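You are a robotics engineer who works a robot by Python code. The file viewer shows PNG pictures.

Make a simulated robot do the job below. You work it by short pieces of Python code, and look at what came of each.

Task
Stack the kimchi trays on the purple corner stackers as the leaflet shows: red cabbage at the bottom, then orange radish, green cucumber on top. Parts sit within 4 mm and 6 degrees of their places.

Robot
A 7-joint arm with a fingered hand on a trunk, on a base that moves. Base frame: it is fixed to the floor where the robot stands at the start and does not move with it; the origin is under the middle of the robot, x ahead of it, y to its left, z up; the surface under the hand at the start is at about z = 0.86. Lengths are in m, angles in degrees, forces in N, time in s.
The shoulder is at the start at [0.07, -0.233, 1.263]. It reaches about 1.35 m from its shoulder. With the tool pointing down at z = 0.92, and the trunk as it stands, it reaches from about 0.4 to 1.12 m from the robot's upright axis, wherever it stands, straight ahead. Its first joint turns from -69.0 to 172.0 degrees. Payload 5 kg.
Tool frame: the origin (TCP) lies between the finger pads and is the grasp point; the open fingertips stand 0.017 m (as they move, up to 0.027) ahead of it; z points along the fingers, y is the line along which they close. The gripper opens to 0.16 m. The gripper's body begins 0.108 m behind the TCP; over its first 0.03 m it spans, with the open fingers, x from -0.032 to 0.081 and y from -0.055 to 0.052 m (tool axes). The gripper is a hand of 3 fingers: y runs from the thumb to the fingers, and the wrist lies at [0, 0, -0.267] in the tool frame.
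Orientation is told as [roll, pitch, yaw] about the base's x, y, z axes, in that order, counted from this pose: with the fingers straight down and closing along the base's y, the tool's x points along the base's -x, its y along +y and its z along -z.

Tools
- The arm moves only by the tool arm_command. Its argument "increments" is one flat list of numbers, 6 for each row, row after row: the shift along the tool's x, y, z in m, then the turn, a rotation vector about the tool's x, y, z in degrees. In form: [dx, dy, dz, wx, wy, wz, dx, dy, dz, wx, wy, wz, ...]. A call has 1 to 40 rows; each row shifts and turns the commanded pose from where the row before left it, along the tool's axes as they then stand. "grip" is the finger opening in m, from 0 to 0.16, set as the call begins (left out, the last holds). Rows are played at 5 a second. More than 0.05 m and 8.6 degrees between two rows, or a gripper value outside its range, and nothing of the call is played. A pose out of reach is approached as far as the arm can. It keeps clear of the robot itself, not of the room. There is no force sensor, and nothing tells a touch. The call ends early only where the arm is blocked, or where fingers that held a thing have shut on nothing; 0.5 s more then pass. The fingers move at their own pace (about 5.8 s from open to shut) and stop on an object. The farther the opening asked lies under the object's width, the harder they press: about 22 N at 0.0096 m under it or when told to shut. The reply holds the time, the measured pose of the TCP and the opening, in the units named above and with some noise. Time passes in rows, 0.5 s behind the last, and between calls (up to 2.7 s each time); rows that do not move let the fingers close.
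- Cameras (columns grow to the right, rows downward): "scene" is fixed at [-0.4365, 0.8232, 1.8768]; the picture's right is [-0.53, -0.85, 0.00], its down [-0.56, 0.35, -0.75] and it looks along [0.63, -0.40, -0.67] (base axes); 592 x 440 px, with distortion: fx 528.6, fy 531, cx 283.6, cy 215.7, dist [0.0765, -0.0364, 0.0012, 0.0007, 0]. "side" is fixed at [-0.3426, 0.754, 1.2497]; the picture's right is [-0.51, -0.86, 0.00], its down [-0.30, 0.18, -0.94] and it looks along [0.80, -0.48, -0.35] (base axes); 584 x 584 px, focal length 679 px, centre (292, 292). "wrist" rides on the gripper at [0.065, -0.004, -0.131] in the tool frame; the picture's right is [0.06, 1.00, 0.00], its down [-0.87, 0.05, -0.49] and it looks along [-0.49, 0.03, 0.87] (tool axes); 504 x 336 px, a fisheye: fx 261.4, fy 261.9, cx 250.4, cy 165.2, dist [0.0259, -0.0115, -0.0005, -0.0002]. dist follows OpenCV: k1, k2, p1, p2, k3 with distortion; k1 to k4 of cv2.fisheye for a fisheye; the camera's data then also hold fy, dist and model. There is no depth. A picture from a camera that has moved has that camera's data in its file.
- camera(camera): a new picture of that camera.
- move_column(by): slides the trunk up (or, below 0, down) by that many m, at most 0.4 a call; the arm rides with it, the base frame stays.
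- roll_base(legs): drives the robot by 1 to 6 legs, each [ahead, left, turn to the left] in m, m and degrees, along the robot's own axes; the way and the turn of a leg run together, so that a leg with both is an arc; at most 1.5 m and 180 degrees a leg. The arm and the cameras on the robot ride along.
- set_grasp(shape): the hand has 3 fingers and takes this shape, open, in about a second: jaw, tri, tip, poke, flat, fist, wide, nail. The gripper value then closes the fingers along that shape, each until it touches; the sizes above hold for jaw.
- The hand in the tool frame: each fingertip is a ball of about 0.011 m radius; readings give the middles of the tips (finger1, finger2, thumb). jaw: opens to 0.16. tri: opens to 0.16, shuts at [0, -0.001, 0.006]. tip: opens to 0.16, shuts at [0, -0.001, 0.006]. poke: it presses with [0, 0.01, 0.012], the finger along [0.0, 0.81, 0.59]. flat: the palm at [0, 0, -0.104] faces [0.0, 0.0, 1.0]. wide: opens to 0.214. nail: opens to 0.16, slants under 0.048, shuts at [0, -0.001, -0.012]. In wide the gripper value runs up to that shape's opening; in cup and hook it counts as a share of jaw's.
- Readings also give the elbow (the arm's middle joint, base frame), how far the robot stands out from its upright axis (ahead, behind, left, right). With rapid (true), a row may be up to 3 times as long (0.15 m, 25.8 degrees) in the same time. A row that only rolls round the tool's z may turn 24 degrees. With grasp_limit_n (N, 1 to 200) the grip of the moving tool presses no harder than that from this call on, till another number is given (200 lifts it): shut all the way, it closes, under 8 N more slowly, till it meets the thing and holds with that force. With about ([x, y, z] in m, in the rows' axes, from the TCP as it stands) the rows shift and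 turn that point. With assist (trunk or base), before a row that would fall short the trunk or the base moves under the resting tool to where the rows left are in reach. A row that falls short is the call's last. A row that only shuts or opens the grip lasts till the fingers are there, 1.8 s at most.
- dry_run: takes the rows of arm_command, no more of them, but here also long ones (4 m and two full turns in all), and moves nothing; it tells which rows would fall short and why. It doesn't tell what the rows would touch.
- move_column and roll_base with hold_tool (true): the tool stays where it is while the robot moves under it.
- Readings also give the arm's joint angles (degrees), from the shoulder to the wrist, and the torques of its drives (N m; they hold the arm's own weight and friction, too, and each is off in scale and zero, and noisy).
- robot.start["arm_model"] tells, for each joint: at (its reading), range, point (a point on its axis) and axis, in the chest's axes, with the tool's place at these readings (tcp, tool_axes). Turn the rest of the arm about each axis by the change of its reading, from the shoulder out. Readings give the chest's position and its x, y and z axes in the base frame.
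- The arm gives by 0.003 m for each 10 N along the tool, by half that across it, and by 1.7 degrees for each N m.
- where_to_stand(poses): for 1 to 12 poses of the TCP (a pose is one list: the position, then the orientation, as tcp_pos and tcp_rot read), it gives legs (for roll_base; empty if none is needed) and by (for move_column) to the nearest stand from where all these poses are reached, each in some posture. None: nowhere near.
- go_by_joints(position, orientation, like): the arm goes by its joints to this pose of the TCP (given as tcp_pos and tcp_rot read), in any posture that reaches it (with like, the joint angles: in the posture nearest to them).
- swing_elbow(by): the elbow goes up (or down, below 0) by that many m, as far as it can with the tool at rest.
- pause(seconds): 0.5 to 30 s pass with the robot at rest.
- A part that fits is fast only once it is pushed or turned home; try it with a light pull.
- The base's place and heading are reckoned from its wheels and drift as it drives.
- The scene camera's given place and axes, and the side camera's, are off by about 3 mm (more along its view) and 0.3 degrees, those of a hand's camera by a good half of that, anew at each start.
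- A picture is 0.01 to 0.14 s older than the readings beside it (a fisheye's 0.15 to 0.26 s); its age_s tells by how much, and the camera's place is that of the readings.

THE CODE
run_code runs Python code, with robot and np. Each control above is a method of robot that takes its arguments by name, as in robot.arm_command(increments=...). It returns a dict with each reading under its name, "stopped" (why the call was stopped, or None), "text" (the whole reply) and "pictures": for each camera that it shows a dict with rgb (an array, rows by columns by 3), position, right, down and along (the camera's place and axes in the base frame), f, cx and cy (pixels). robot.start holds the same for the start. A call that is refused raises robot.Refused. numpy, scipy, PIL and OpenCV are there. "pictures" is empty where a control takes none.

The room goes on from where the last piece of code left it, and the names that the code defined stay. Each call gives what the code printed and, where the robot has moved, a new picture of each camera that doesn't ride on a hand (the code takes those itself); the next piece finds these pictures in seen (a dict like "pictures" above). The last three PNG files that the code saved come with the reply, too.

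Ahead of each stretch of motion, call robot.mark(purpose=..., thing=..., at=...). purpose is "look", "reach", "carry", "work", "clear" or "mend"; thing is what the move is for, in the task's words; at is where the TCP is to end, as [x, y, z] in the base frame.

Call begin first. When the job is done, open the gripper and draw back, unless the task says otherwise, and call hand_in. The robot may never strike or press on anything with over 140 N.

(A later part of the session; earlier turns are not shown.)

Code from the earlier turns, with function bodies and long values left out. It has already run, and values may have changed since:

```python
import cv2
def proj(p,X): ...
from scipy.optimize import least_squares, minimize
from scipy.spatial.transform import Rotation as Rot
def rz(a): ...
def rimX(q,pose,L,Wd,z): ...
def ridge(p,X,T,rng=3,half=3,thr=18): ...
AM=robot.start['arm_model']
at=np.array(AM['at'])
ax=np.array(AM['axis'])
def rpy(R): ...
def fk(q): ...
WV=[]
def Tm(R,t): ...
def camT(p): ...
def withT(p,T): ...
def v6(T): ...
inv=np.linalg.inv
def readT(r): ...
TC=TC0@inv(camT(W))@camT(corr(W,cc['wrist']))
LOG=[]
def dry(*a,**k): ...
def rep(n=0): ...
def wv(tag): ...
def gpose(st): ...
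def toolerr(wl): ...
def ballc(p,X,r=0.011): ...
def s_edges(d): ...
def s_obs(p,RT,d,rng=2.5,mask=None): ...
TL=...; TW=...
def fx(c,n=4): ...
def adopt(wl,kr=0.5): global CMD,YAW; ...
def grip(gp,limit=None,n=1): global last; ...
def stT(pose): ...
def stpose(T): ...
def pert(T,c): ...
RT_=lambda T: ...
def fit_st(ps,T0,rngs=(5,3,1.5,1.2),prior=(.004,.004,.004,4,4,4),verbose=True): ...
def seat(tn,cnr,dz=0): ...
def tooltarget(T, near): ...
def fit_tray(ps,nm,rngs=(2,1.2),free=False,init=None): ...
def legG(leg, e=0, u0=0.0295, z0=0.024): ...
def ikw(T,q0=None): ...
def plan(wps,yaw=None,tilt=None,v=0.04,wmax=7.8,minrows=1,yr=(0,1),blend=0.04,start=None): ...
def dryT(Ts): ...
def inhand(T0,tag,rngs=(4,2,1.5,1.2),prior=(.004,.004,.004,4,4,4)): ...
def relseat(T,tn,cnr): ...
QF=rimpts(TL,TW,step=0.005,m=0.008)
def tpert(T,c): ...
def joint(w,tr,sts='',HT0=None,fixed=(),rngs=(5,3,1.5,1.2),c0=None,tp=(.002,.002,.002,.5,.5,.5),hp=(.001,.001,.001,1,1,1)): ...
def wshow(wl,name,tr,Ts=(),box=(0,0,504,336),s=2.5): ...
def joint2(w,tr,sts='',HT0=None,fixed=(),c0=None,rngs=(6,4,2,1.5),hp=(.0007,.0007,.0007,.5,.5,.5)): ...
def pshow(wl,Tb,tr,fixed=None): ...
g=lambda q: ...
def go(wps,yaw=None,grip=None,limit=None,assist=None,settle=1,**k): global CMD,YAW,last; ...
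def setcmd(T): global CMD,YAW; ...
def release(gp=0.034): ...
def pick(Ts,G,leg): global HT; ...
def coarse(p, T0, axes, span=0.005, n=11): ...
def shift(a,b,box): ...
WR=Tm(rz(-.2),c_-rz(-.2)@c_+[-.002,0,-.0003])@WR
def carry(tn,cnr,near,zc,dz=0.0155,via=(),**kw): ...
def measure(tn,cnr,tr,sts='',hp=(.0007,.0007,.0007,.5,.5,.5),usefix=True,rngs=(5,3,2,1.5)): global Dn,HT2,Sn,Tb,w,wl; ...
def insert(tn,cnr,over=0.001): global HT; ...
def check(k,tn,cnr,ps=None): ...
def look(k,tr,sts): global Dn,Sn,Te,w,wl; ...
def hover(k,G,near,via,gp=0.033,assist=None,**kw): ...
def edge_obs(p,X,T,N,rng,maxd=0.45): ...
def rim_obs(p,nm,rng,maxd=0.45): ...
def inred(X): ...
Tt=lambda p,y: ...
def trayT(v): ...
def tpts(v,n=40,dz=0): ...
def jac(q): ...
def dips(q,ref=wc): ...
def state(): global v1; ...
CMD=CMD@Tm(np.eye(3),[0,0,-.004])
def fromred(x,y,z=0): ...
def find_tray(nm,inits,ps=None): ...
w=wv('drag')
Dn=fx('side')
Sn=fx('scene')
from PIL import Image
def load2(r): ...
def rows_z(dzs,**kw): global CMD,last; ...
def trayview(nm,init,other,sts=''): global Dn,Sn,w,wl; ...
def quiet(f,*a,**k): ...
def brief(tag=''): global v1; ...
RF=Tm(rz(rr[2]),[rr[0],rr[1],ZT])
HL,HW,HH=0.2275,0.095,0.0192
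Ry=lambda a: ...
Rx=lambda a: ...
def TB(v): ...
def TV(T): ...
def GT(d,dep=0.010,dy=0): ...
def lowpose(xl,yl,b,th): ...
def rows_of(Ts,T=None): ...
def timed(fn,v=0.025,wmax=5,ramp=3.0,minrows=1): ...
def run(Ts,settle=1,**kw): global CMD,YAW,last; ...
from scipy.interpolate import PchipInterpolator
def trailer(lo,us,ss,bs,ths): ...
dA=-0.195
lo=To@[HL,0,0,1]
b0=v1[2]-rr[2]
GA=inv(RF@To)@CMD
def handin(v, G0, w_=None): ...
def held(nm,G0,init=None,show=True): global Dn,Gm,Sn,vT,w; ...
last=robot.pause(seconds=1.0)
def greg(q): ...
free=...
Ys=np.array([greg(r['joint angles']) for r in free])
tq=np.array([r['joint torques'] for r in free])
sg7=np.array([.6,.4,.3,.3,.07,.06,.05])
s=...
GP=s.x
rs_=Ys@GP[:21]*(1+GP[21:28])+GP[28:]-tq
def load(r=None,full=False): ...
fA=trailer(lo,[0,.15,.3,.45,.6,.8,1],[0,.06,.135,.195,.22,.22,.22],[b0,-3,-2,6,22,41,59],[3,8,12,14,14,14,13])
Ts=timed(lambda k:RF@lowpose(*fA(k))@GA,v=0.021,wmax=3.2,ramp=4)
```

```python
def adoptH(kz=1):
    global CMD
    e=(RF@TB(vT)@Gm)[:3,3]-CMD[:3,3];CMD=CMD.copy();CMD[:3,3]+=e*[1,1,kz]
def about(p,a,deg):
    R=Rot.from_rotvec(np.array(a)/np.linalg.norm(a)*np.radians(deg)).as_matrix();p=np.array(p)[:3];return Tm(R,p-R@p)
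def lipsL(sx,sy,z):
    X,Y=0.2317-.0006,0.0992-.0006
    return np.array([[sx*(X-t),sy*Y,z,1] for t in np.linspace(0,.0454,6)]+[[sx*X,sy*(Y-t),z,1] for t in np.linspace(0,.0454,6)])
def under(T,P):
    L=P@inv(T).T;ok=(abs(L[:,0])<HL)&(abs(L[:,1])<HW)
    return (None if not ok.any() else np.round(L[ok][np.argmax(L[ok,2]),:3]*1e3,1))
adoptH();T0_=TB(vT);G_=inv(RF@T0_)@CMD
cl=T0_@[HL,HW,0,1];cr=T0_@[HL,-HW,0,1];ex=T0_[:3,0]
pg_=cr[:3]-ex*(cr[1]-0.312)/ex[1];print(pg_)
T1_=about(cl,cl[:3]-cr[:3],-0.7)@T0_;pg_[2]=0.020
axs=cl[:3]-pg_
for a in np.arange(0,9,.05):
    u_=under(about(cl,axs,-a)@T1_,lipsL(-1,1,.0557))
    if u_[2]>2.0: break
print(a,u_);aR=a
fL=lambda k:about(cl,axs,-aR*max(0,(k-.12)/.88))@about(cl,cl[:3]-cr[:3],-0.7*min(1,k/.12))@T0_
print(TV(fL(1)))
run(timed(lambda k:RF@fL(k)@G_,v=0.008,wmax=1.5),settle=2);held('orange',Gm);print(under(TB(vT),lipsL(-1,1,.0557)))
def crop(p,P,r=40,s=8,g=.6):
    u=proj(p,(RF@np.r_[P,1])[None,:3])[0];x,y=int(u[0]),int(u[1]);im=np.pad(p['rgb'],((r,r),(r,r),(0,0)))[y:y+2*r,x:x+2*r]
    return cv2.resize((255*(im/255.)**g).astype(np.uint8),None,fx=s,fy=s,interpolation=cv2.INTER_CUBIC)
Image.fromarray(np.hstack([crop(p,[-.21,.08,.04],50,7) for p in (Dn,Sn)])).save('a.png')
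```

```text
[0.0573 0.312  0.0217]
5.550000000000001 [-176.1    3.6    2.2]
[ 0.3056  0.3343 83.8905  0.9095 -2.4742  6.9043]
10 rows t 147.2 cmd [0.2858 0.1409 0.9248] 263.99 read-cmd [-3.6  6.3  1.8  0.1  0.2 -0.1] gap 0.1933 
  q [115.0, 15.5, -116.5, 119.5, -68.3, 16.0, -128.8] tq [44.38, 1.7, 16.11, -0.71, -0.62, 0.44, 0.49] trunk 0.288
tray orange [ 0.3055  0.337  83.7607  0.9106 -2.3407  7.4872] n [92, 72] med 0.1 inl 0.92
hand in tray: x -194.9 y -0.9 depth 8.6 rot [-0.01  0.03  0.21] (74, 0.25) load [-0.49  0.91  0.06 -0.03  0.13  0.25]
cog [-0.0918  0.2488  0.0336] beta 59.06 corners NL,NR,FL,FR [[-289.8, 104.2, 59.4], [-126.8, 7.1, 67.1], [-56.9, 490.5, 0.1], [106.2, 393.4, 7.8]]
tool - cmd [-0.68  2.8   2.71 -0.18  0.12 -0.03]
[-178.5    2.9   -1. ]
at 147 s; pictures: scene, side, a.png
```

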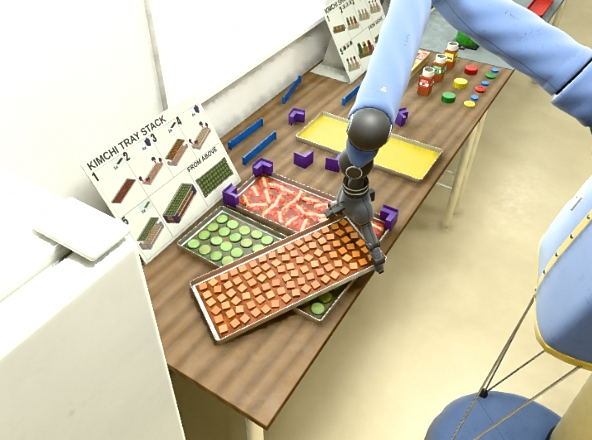

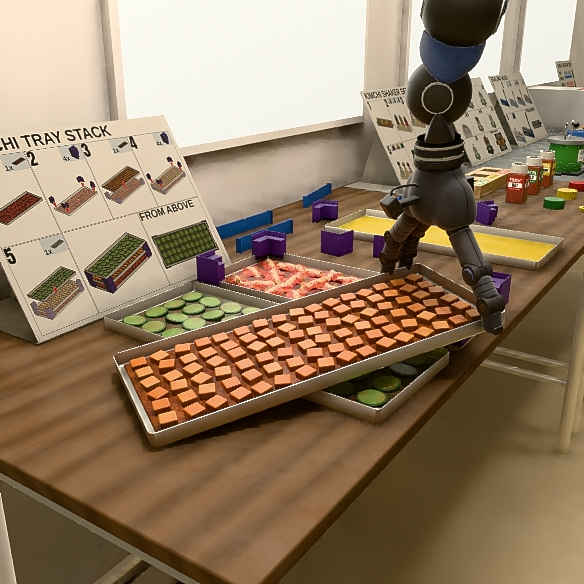

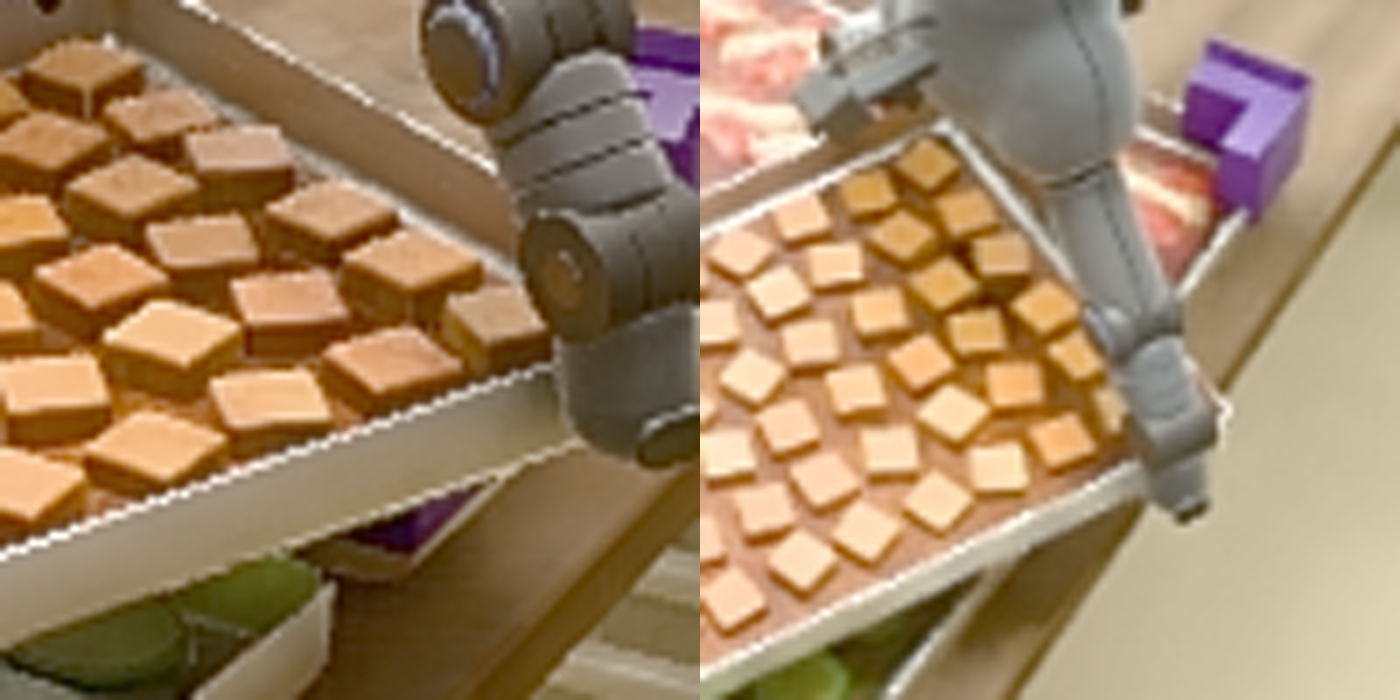

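```python
adoptH();To=TB(vT);dB=0.156
def planepose(P,pa,pl,b,sa,sb,sup):
    n=np.array([-sa,-sb,1.]);n/=np.linalg.norm(n);e=np.array([np.cos(np.radians(b)),np.sin(np.radians(b)),0]);e[2]=sa*e[0]+sb*e[1];e/=np.linalg.norm(e)
    R=np.c_[e,np.cross(n,e),n];T=Tm(R,np.array(P)-R@[pa,pl,0])
    T[2,3]+=(sup@inv(T).T)[:,2].max()/n[2];return T
def planepar(P,T):
    n=T[:3,2];sa,sb=-n[0]/n[2],-n[1]/n[2];Pp=np.array([P[0],P[1],T[2,3]+sa*(P[0]-T[0,3])+sb*(P[1]-T[1,3]),1]);L=inv(T)@Pp
    return [L[0],L[1],np.degrees(np.arctan2(T[1,0],T[0,0])),sa,sb]
def keyed(P,sup,keys):
    K=np.array(keys,float);f=PchipInterpolator(K[:,0],K[:,1:]);return lambda k:planepose(P,*f(K[0,0]+k*(K[-1,0]-K[0,0])),sup)
P1=[-0.2311,-0.076,.0557];sup1=np.vstack([lipsL(-1,1,.0557),lipsL(-1,-1,.0557)])
k0=planepar(P1,To);print(k0)
fB=keyed(P1,sup1,[[0]+k0,[.12,k0[0]+.008,k0[1],k0[2],-.03,-.05],[.3,-.235,-.068,57,-.03,-.04],[.42,-.172,-.076,51,0,0.003],[.55,-.175,-.076,40,.015,.004],[.8,-.195,-.076,17,.024,.004],[1,-.2175,-.076,0,.024,.004]])
for k in np.linspace(0,1,15):
    T=fB(k);print(round(k,2),'cog',T[:3,3].round(3),'hand',(T@GT(dB))[:3,3].round(3),[under(T,lipsL(a,b,.0557)) for a,b in((-1,1),(-1,-1),(1,1),(1,-1))])
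fS=lambda k:RF@To@GT(dA+(dB-dA)*k,0.0086+k*0.0005-0.012*np.sin(np.pi*k)**.5 if 0<k<1 else 0.0086+k*0.0005)
Ts=timed(fS,v=0.04,ramp=2.4)
dr=robot.dry_run(increments=rows_of(Ts+[RF@fB(k)@GT(dB) for k in np.linspace(0,1,20)]).ravel().tolist())['text'];print(dr)
if dr.startswith('every row'):
    robot.mark(purpose='reach',thing='orange radish tray',at=Ts[-1][:3,3].tolist())
    grip(0.202);Dn=fx('side');Sn=fx('scene');v2=fit_tray([Dn,Sn],'orange',free=True,init=vT,rngs=(4,3,2,1.2));print(v6(inv(To)@TB(v2)))
```

```text
[np.float64(-0.353345818947417), np.float64(-0.04851535988405459), np.float64(58.90595116125445), np.float64(-0.03234816848377392), np.float64(-0.13392418985237833)]
0.0 cog [-0.092  0.249  0.033] hand [-0.012  0.382  0.021] [array([-178.6,    2.8,    0. ]), None, None, None]
0.07 cog [-0.092  0.248  0.042] hand [-0.012  0.382  0.04 ] [array([-176.7,    2.8,    0. ]), None, None, None]
0.14 cog [-0.098  0.24   0.046] hand [-0.017  0.374  0.047] [array([-166.7,    2.2,    0. ]), None, None, None]
0.21 cog [-0.124  0.206  0.049] hand [-0.042  0.339  0.05 ] [array([-124.4,   -4. ,    0. ]), None, None, None]
0.29 cog [-0.156  0.165  0.052] hand [-0.071  0.296  0.053] [array([-72. , -10.4,   0. ]), array([-224.1,  -54.4,   -7.6]), None, None]
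0.36 cog [-0.177  0.127  0.055] hand [-0.087  0.255  0.06 ] [array([-28. ,  -9.5,   0. ]), array([-178.2,  -59.9,   -3.7]), None, None]
0.43 cog [-0.18   0.105  0.056] hand [-0.081  0.225  0.066] [array([-72.4,   6.3,  -0.5]), array([-189.4,  -90.4,    0. ]), None, None]
0.5 cog [-0.161  0.1    0.057] hand [-0.05   0.209  0.068] [array([-82.7,  16.1,  -0.6]), array([-189.2,  -92.1,    0. ]), None, None]
0.57 cog [-0.14   0.092  0.058] hand [-0.017  0.189  0.07 ] [array([-96.2,  25.7,  -0.6]), array([-189.8,  -93.8,    0. ]), None, None]
0.64 cog [-0.117  0.083  0.059] hand [0.016 0.165 0.071] [array([-112.9,   34.1,   -0.6]), array([-187.5,  -87.5,   -0. ]), None, None]
0.71 cog [-0.094  0.071  0.059] hand [0.048 0.137 0.072] [array([-132.5,   41.3,   -0.6]), array([-192.4,  -88.3,   -0. ]), None, None]
0.79 cog [-0.071  0.057  0.06 ] hand [0.077 0.106 0.073] [array([-153.2,   46.7,   -0.6]), array([-197.9,  -88.8,   -0. ]), None, None]
0.86 cog [-0.051  0.04   0.061] hand [0.102 0.073 0.074] [array([-173.8,   50.4,   -0.6]), array([-203.5,  -89.2,   -0. ]), None, None]
0.93 cog [-0.031  0.021  0.061] hand [0.124 0.037 0.074] [array([-195.4,   52.5,   -0.6]), array([-210.1,  -89.4,   -0. ]), array([223.7,  54.6, -10.8]), None]
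1.0 cog [-0.014 -0.     0.061] hand [ 0.142 -0.     0.074] [array([-217.5,   53.2,   -0.6]), array([-217.5,  -89.5,   -0. ]), None, None]
every row is in reach
fingertips at the last pose, as now bent (base frame): [[0.681, 0.132, 0.936], [0.654, 0.119, 0.936], [0.577, 0.314, 0.938]]
1 rows t 148.4 cmd [0.2851 0.1437 0.9275] 263.99 read-cmd [-2.9  3.  -3.4  0.1  0.3 -0.1] gap 0.2023 
  q [114.8, 15.5, -116.6, 119.5, -68.2, 15.8, -128.8] tq [45.38, 2.8, 15.81, -1.91, -0.66, 0.15, 0.7] trunk 0.288
None [[0.0147, 0.1103, -0.0069], [-0.015, 0.1101, -0.0069], [0.0013, -0.1111, -0.0085]]
tray orange [ 0.3056  0.337  83.7799  0.9105 -2.3457  7.4436] n [93, 75] med 0.09 inl 0.91
[ 0.1108 -0.059  -0.097  -0.0074 -0.0443  0.0179]
at 148 s; pictures: scene, side
```

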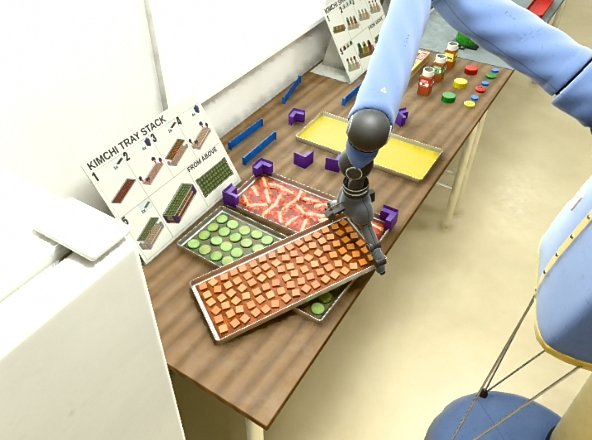

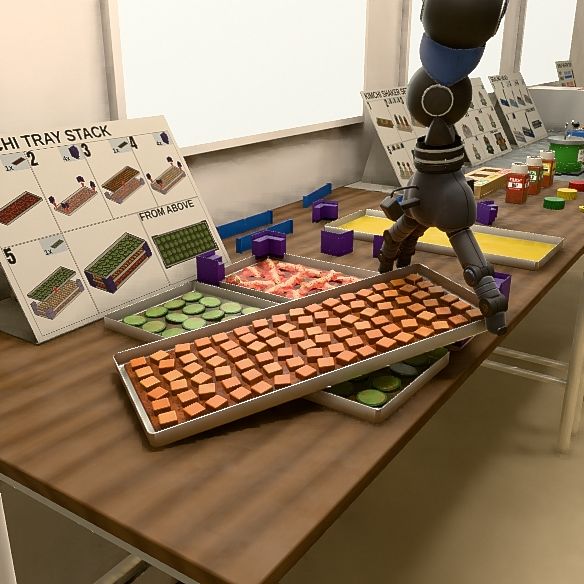

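```python
held('orange',Gm@Tm(np.eye(3),[0,0,0.005]),init=v2);adoptH();To=TB(vT)
Gs=inv(RF@To)@CMD;dep0=HH-Gs[2,3]
def slide(To,Gs,Ge,up=0.012):
    d=v6(inv(Gs)@Ge)
    def f(k):
        G=Gs@Tm(Rot.from_rotvec(np.radians(d[3:]*k)).as_matrix(),d[:3]*k/1000);G[2,3]+=up*max(0,np.sin(np.pi*k))**.5;return RF@To@G
    return f
Ts=timed(slide(To,Gs,GT(dB,0.008)),v=0.04,ramp=2.4)
run(Ts,settle=2);held('orange',GT(dB,0.008),init=vT)
Image.fromarray(w['rgb']).resize((1008,672),Image.LANCZOS).save('a.png')
```

```text
tray orange [ 0.3056  0.337  83.7838  0.9105 -2.3472  7.4418] n [93, 75] med 0.09 inl 0.91
hand in tray: x -195.3 y -0.6 depth 11.1 rot [-0.03  0.12  0.25] (80, 0.25) load [ 0.5  -1.02  0.23  0.34  0.09 -0.  ]
cog [-0.0917  0.2489  0.0335] beta 59.08 corners NL,NR,FL,FR [[-289.7, 104.2, 59.1], [-126.6, 7.1, 66.8], [-56.9, 490.6, 0.1], [106.3, 393.5, 7.9]]
tool - cmd [-0.11 -0.64 -2.7  -0.23  0.11  0.03]
14 rows t 152.1 cmd [0.3229 0.4897 0.8824] 263.78 read-cmd [-2.1  3.6 -0.   0.2  0.2  0.1] gap 0.2033 
  q [105.8, -16.9, -125.0, 59.9, -70.3, 33.7, -152.9] tq [54.99, 9.17, 12.24, -6.9, -0.63, 0.13, 0.68] trunk 0.288
tray orange [ 0.3055  0.3373 83.7813  0.9106 -2.4082  7.4437] n [92, 81] med 0.13 inl 0.94
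hand in tray: x 156.9 y 3.7 depth 7.1 rot [-0.81 -0.03  0.28] (125, 0.23) load [ 0.01  0.32  0.28  0.03 -0.04  0.07]
cog [-0.0916  0.2491  0.0335] beta 59.08 corners NL,NR,FL,FR [[-289.6, 104.5, 59.0], [-126.5, 7.4, 66.9], [-56.7, 490.9, 0.1], [106.4, 393.8, 8.0]]
tool - cmd [-3.59  1.68  0.62 -0.08 -0.83  0.38]
at 152 s; pictures: scene, side, a.png
```

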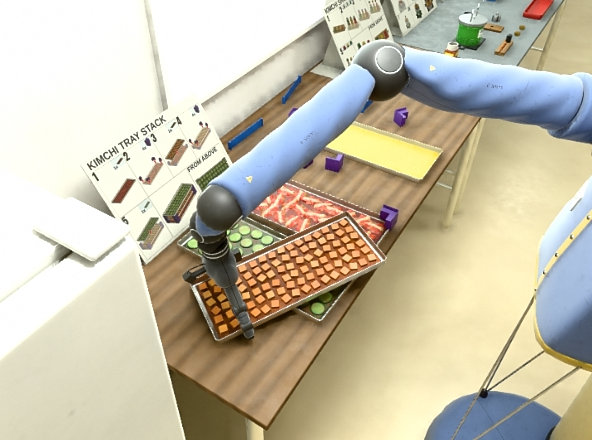

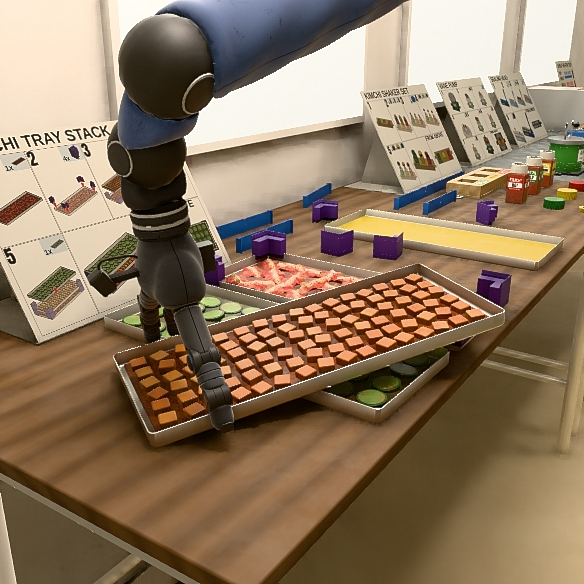

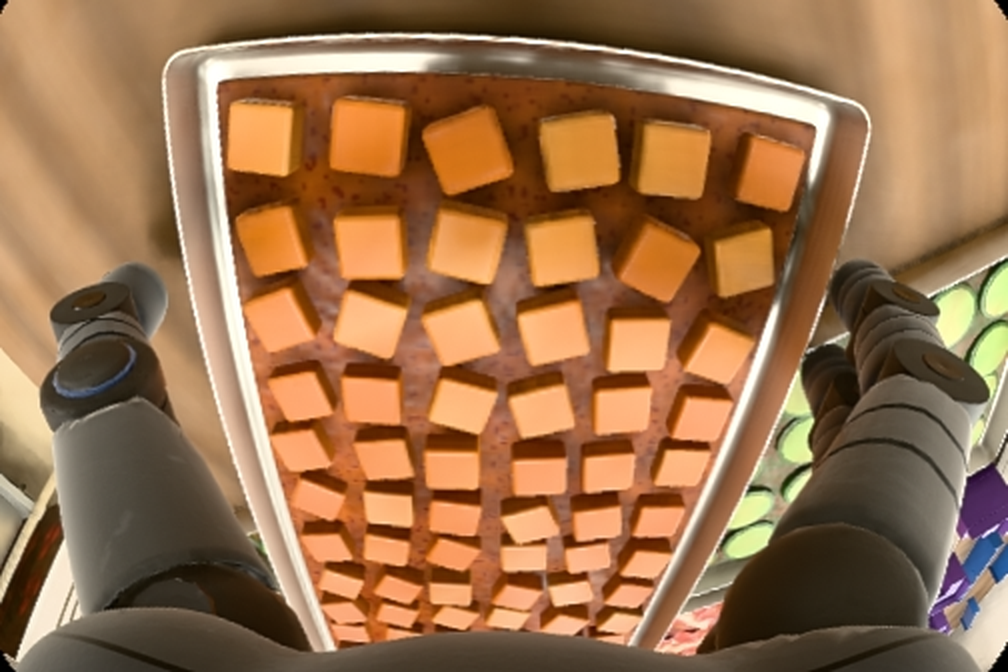

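```python
wl,_=joint2(w,['green'],'',rngs=(5,4,3,2,1.5));print(np.round(toolerr(wl),2))
def rimshow(w,G,fn='a.png',s=3):
    q=withT(w,G@TC);X,Tn=rimX(QF,[0,0,0],TL,TW,HH);im=cv2.resize(w['rgb'],None,fx=s,fy=s,interpolation=cv2.INTER_CUBIC);o,n=ridge(q,X,Tn,rng=2)
    for u,oo in zip(proj(q,X),o):
        if np.isfinite(u).all(): cv2.circle(im,(int((u[0]+.5)*s),int((u[1]+.5)*s)),2,(0,255,0) if np.isfinite(oo[0]) else (255,0,0),-1)
    Image.fromarray(im).save(fn);r_=((proj(q,X)-o)*n).sum(1);ok=np.isfinite(r_);print(np.c_[X[ok,:2]*1e3,r_[ok]].round(1)[::3].tolist())
rimshow(w,Gm)
```

```text
joint [(27, 0.28, 0.89)] 
  tool [ 0.46 -0.04 -1.35 -0.02  0.02  0.34] hand [0. 0. 0. 0. 0. 0.]
[ 0.46 -0.04 -1.35 -0.02  0.02  0.34]
[[-8.7, 94.2, -1.6], [6.3, 94.2, 0.0], [21.3, 94.2, 0.0], [36.3, 94.2, 0.0], [51.3, 94.2, 0.0], [66.3, 94.2, -0.1], [81.3, 94.2, -0.1], [96.3, 94.2, 0.0], [111.3, 94.2, 0.0], [126.3, 94.2, 0.0], [141.3, 94.2, 0.0], [156.3, 94.2, 0.0], [171.3, 94.2, -0.1], [186.3, 94.2, 0.0], [201.3, 94.2, 0.0], [216.3, 94.2, 0.0], [226.7, -76.2, 0.1], [226.7, -61.2, 0.1], [226.7, -46.2, 0.1], [226.7, -31.2, -0.0], [226.7, -16.2, -0.1], [226.7, -1.2, -0.0], [226.7, 13.8, 0.2], [226.7, 28.8, 0.1], [226.7, 43.8, -0.1], [226.7, 58.8, -0.0], [226.7, 73.8, -0.0], [-28.7, -94.2, 0.1], [-13.7, -94.2, 0.1], [11.3, -94.2, 0.0], [26.3, -94.2, 0.0], [41.3, -94.2, 0.0], [56.3, -94.2, 0.2], [71.3, -94.2, -0.3], [86.3, -94.2, 0.1], [101.3, -94.2, -0.1], [116.3, -94.2, 0.1], [131.3, -94.2, -0.2], [146.3, -94.2, 0.4], [166.3, -94.2, 0.1], [191.3, -94.2, -0.2], [206.3, -94.2, 0.0]]
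at 152 s; pictures: a.png
```

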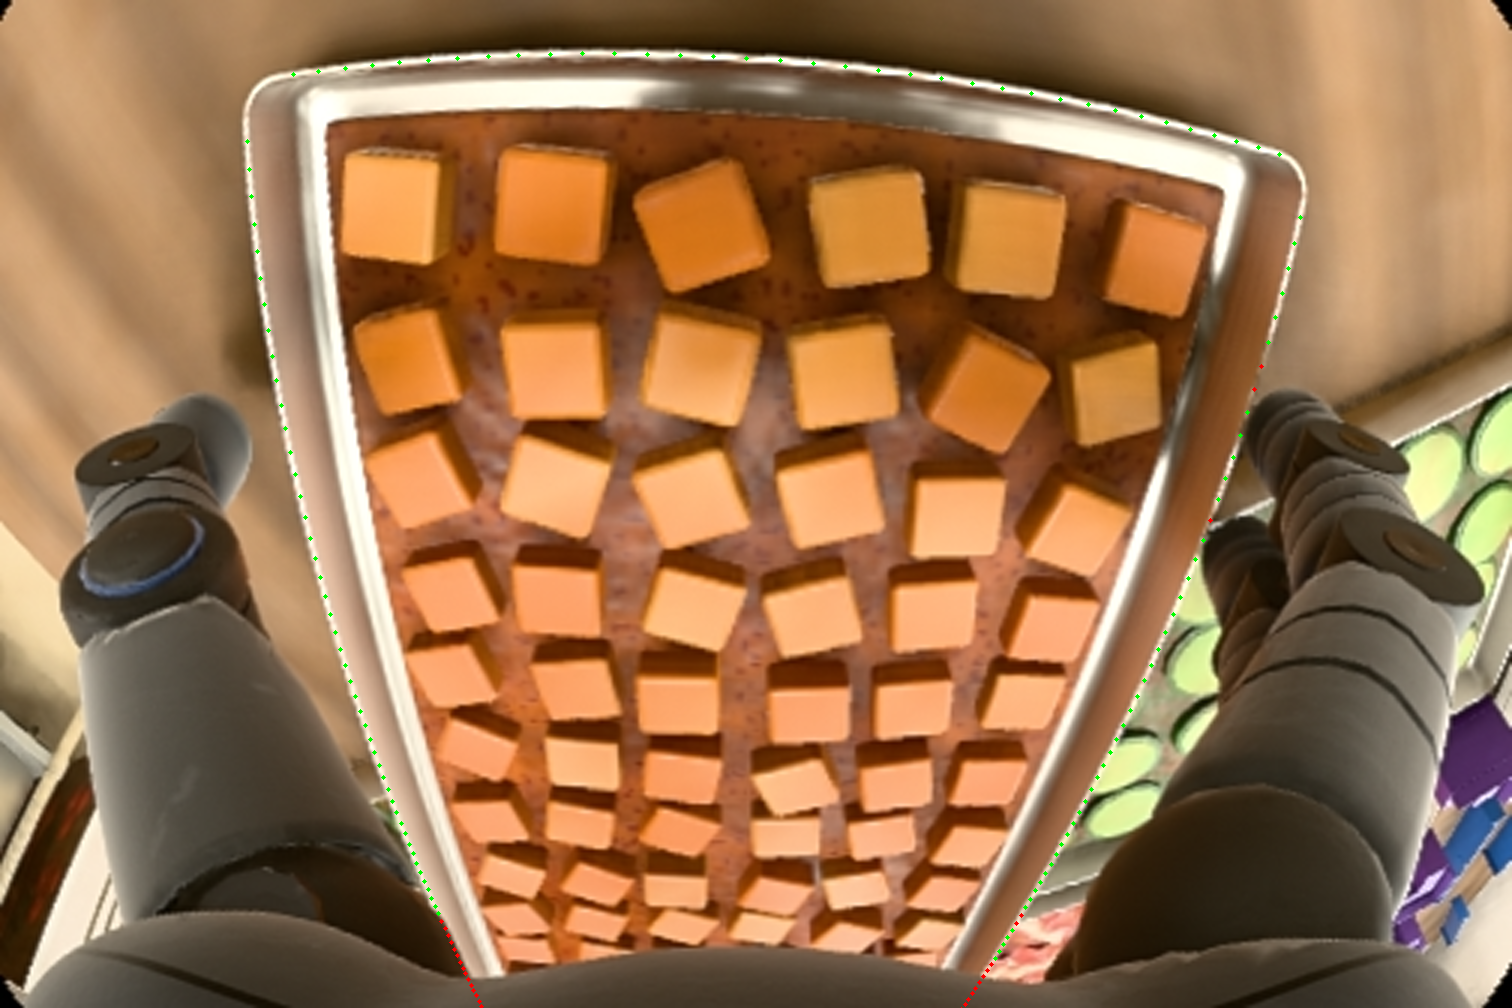

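```python
def adoptF(kr=0.8):
    global CMD
    M=RF@TB(vT)@Gm;C=CMD.copy();C[:3,3]=M[:3,3];C[:3,:3]=Rot.from_rotvec(kr*Rot.from_matrix(M[:3,:3]@CMD[:3,:3].T).as_rotvec()).as_matrix()@CMD[:3,:3];setcmd(C)
adoptF(0.85);To=TB(vT);GB=GT(dB,0.0100,-0.001)
run(timed(slide(To,inv(RF@To)@CMD,GB,0),v=0.01,minrows=2),settle=0,grip=0.197)
grip(0,200)
k0=planepar(P1,To)
KB=[[0]+k0,[.12,k0[0]+.008,k0[1],k0[2],-.03,-.05],[.3,-.235,-.068,57,-.03,-.04],[.42,-.172,-.076,51,0,0.003],[.55,-.175,-.076,40,.015,.004],[.8,-.195,-.076,17,.024,.004],[1,-.2175,-.076,0,.024,.004]]
fB=keyed(P1,sup1,KB)
robot.mark(purpose='carry',thing='orange radish tray',at=(RF@[dB,0,0.0564,1])[:3].tolist())
run(timed(lambda k:RF@fB(.12*k)@GB,v=0.008,wmax=1.5),settle=2);held('orange',GB)
print(np.round(planepar(P1,TB(vT)),4),[under(TB(vT),lipsL(a,b,.0557)) for a,b in((-1,1),(-1,-1))])
Image.fromarray(np.hstack([crop(p,[-.21,.08,.04],50,7) for p in (Dn,Sn)])).save('a.png')
```

```text
3 rows t 153.2 cmd [0.324  0.4896 0.8805] 263.78 read-cmd [ 1.6  1.5  0.3  0.6  0.6 -0.5] gap 0.1978 
  q [105.5, -16.2, -124.9, 60.1, -70.0, 33.6, -152.7] tq [54.43, 10.08, 11.49, -7.59, -0.86, -0.12, 0.73] trunk 0.288
1 rows t 154.3 cmd [0.324  0.4896 0.8805] 263.78 read-cmd [ 0.3  0.5  1.   0.6  1.  -0.6] gap 0.1851 
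  q [105.5, -16.2, -124.8, 60.0, -70.0, 33.9, -152.8] tq [53.0, 10.18, 9.64, -7.14, -1.03, -0.9, 0.82] trunk 0.288
None [[0.0149, 0.1027, -0.0014], [-0.0148, 0.1029, -0.0005], [-0.0005, -0.1076, -0.0048]]
9 rows t 156.2 cmd [0.3238 0.4847 0.9038] 263.62 read-cmd [ 1.4 -0.3 -0.2 -0.1  0.7 -0.4] gap 0.1852 
  q [107.0, -11.3, -120.9, 66.1, -67.4, 30.9, -150.0] tq [60.25, 9.55, 15.42, -7.9, -1.09, 0.33, 0.66] trunk 0.288
tray orange [ 0.307   0.3311 83.5783  0.9221 -0.3768  3.9383] n [91, 79] med 0.1 inl 0.94
hand in tray: x 153.6 y -1.0 depth 7.9 rot [ 0.04 -0.3  -0.11] (107, 0.23) load [-0.31 -0.35  7.34 -0.07  0.51  0.09]
cog [-0.0928  0.2442  0.0449] beta 58.88 corners NL,NR,FL,FR [[-291.5, 99.0, 59.9], [-128.8, 0.9, 61.2], [-56.8, 487.6, 28.7], [105.9, 389.4, 29.9]]
tool - cmd [ 1.41 -1.91 -0.08 -0.34 -0.3  -0.15]
[-0.3464 -0.0472 58.8646 -0.0299 -0.0623] [array([-173. ,    4.2,   -1.1]), None]
at 156 s; pictures: scene, side, a.png
```

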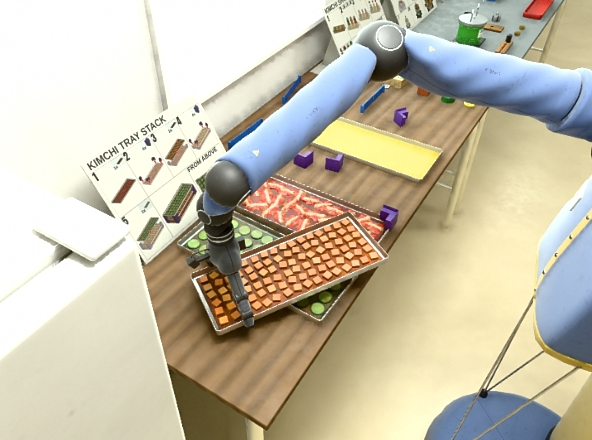

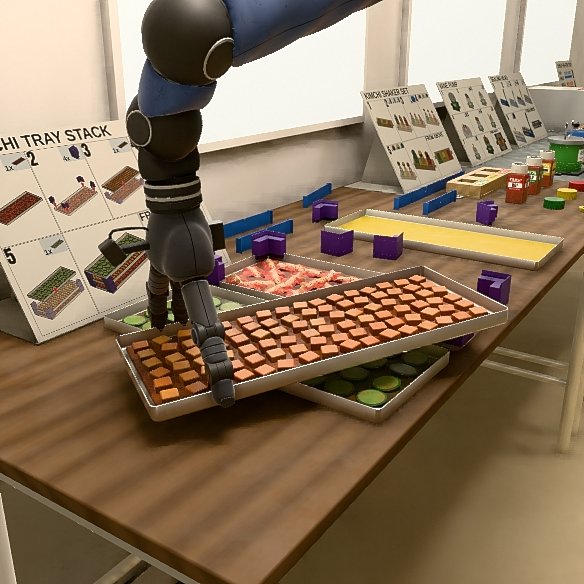

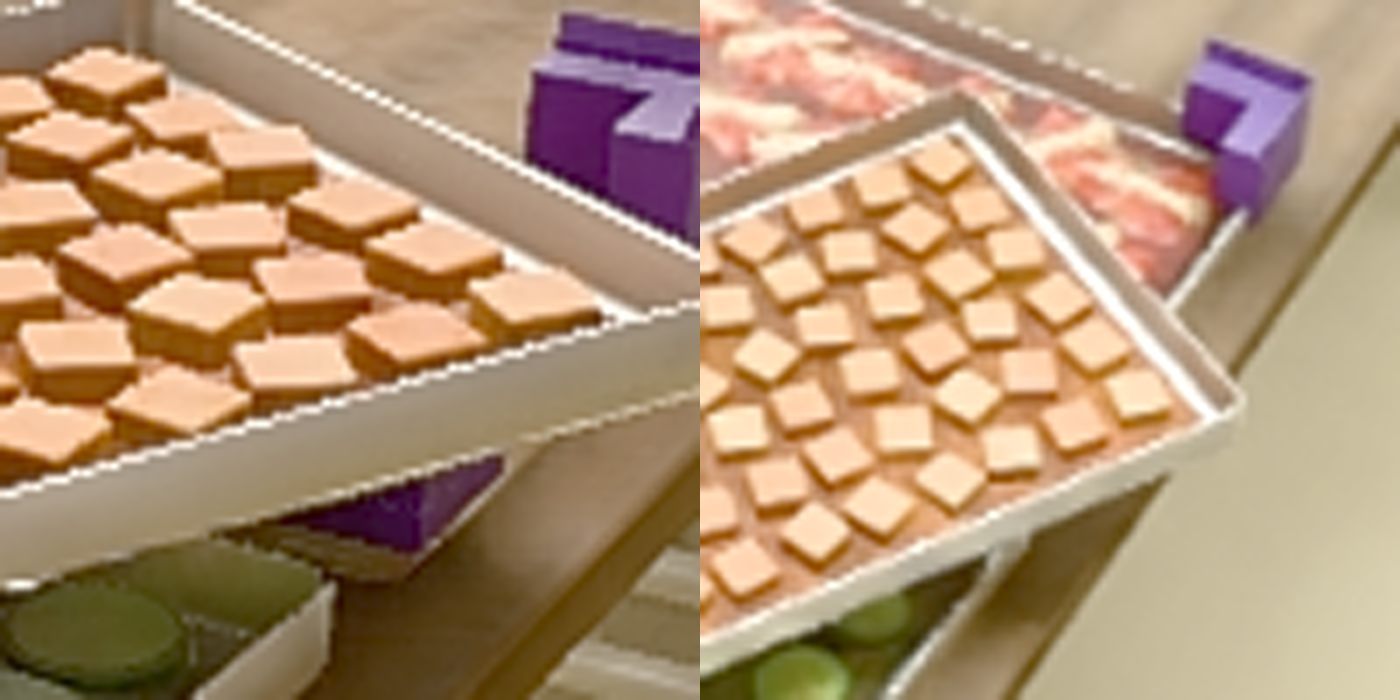

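```python
adoptF(0.8);GB=inv(RF@TB(vT))@CMD
ZL=.0565;sup1=np.vstack([lipsL(-1,1,ZL),lipsL(-1,-1,ZL)])
k0=planepar(P1,TB(vT))
fB=keyed(P1,sup1,[[0]+k0,[.55,-.235,-.068,57,-.03,-.04],[1,-.170,-.076,50,0.003,0.003]])
run(timed(lambda k:RF@fB(k)@GB,v=0.017,wmax=2),settle=2);held('orange',Gm)
print(np.round(planepar(P1,TB(vT)),4),[under(TB(vT),lipsL(a,b,.0557)) for a,b in((-1,1),(-1,-1))])
fit_tray([Dn,Sn],'red')
Image.fromarray(np.hstack([crop(p,[-.21,.0,.04],70,5) for p in (Dn,Sn)])).save('a.png')
Image.fromarray(w['rgb']).resize((1008,672),Image.LANCZOS).save('b.png')
```

```text
16 rows t 159.5 cmd [0.3282 0.313  0.9273] 254.62 read-cmd [ 1.1  1.4 -0.5  0.4  0.9 -0.8] gap 0.1845 
  q [110.2, 9.7, -114.0, 99.1, -65.5, 16.4, -129.6] tq [54.14, 4.82, 18.0, -2.34, -1.22, 0.5, 0.48] trunk 0.288
tray orange [ 0.2854  0.1661 74.2783  0.9343 -0.164  -0.2138] n [75, 88] med 0.15 inl 0.89
hand in tray: x 153.6 y -2.5 depth 7.9 rot [ 1.28 -0.52  0.04] (105, 0.21) load [-2.69 -1.09  4.3  -0.14  0.24  0.27]
cog [-0.1807  0.1045  0.0571] beta 49.58 corners NL,NR,FL,FR [[-400.6, -7.1, 56.0], [-255.9, -130.3, 56.5], [-105.5, 339.3, 57.7], [39.1, 216.1, 58.2]]
tool - cmd [ 1.27  0.26 -0.3   0.4   0.95 -0.3 ]
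[-0.1701 -0.0787 49.5779  0.0046  0.001 ] [array([-71.7,   5.1,  -1.1]), array([-187.3,  -93.3,   -0.9])]
tray red [ 0.4932  0.1462 24.9666  0.8772  0.     -0.    ] n [27, 32] med 0.08 inl 0.92
at 160 s; pictures: scene, side, a.png, b.png
```

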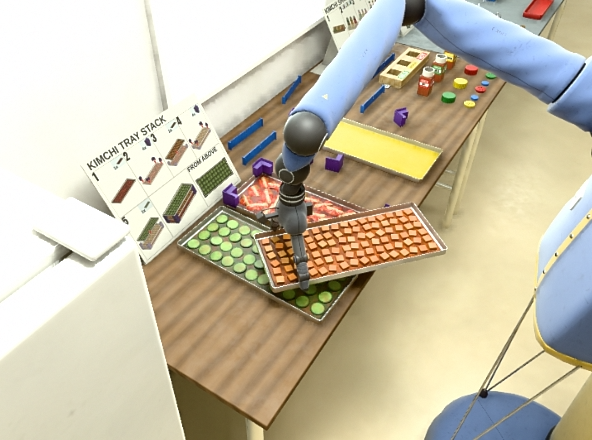

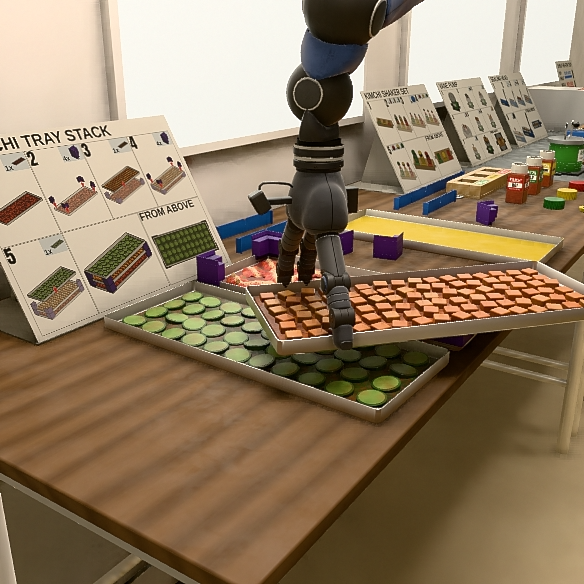

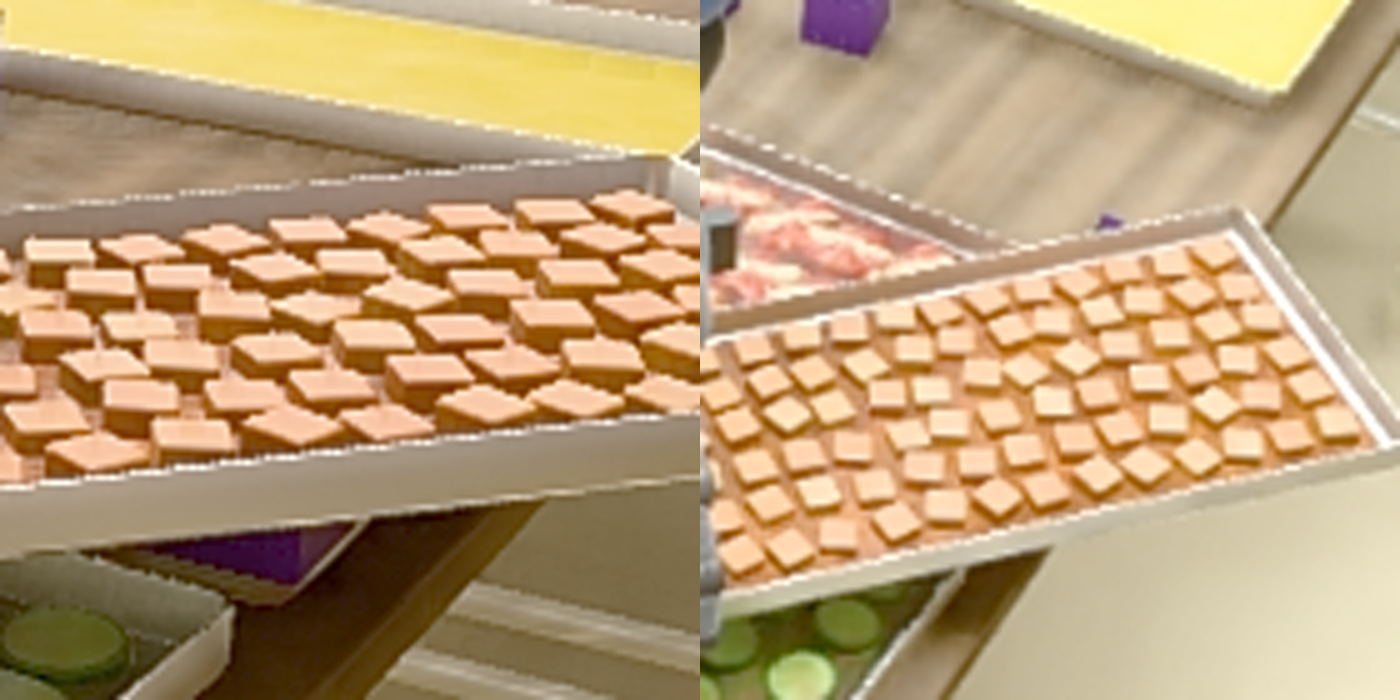

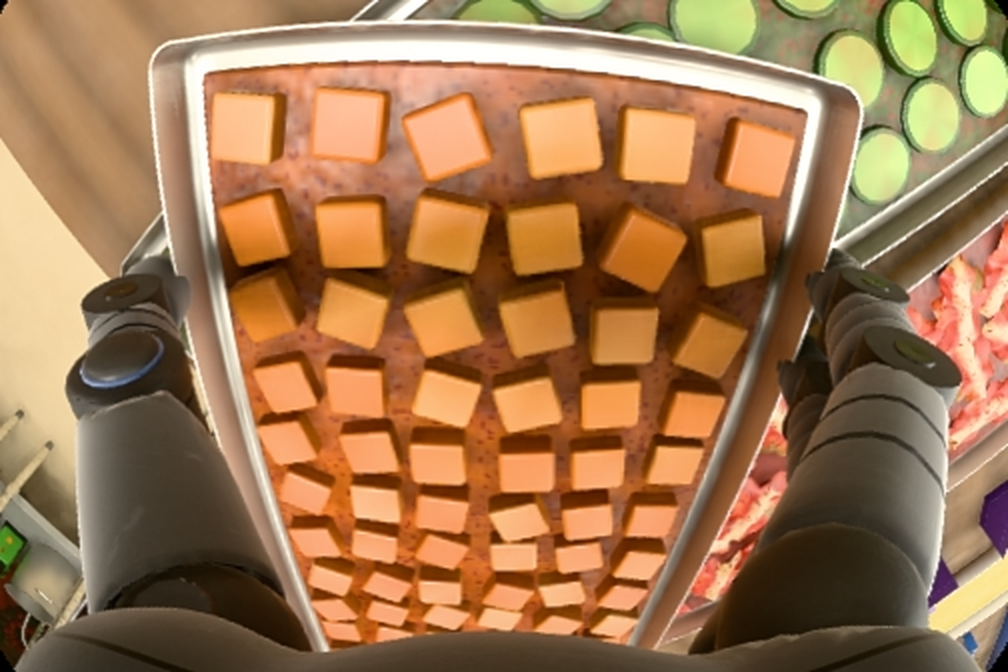

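```python
print(last['fingertips'],LOG[-2][1]['fingertips'])
def fingers(sel,fn='b.png'):
    Image.fromarray(np.vstack([np.hstack([cv2.resize((255*(q['rgb'][110:210,a:a+90]/255.)**.6).astype(np.uint8),None,fx=4,fy=4,interpolation=cv2.INTER_CUBIC) for q in sel]) for a in (25,385)])).save(fn)
sel=[[q for q in WV if q['read']['clock']==t][-1] for t in (127.2,145.1,156.2,159.5)];fingers(sel)
rimshow(w,Gm)
```

```text
[[0.0144, 0.1032, -0.0005], [-0.014, 0.1035, -0.0023], [0.0003, -0.106, -0.0042]] [[0.0149, 0.1031, -0.0021], [-0.014, 0.1035, -0.0023], [0.0003, -0.106, -0.0042]]
[[96.3, 94.2, -0.1], [111.3, 94.2, 0.1], [126.3, 94.2, 0.1], [141.3, 94.2, 0.0], [166.3, 94.2, -0.1], [181.3, 94.2, 0.1], [196.3, 94.2, 0.0], [211.3, 94.2, -0.1], [226.7, -81.2, 0.1], [226.7, -66.2, 0.0], [226.7, -51.2, -0.0], [226.7, -36.2, -0.0], [226.7, -21.2, -0.1], [226.7, -6.2, 0.1], [226.7, 8.8, -0.0], [226.7, 23.8, 0.1], [226.7, 38.8, 0.2], [226.7, 53.8, -0.0], [226.7, 68.8, -0.1], [226.7, 83.8, -0.0], [-23.7, -94.2, 0.0], [-8.7, -94.2, 0.1], [6.3, -94.2, 0.0], [21.3, -94.2, 0.0], [36.3, -94.2, 0.0], [51.3, -94.2, 0.0], [66.3, -94.2, 0.1], [81.3, -94.2, 0.0], [96.3, -94.2, -0.1], [111.3, -94.2, 0.0], [126.3, -94.2, -0.5], [151.3, -94.2, 0.2], [176.3, -94.2, 0.5], [191.3, -94.2, -0.2], [206.3, -94.2, 0.0]]
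at 160 s; pictures: b.png, a.png
```

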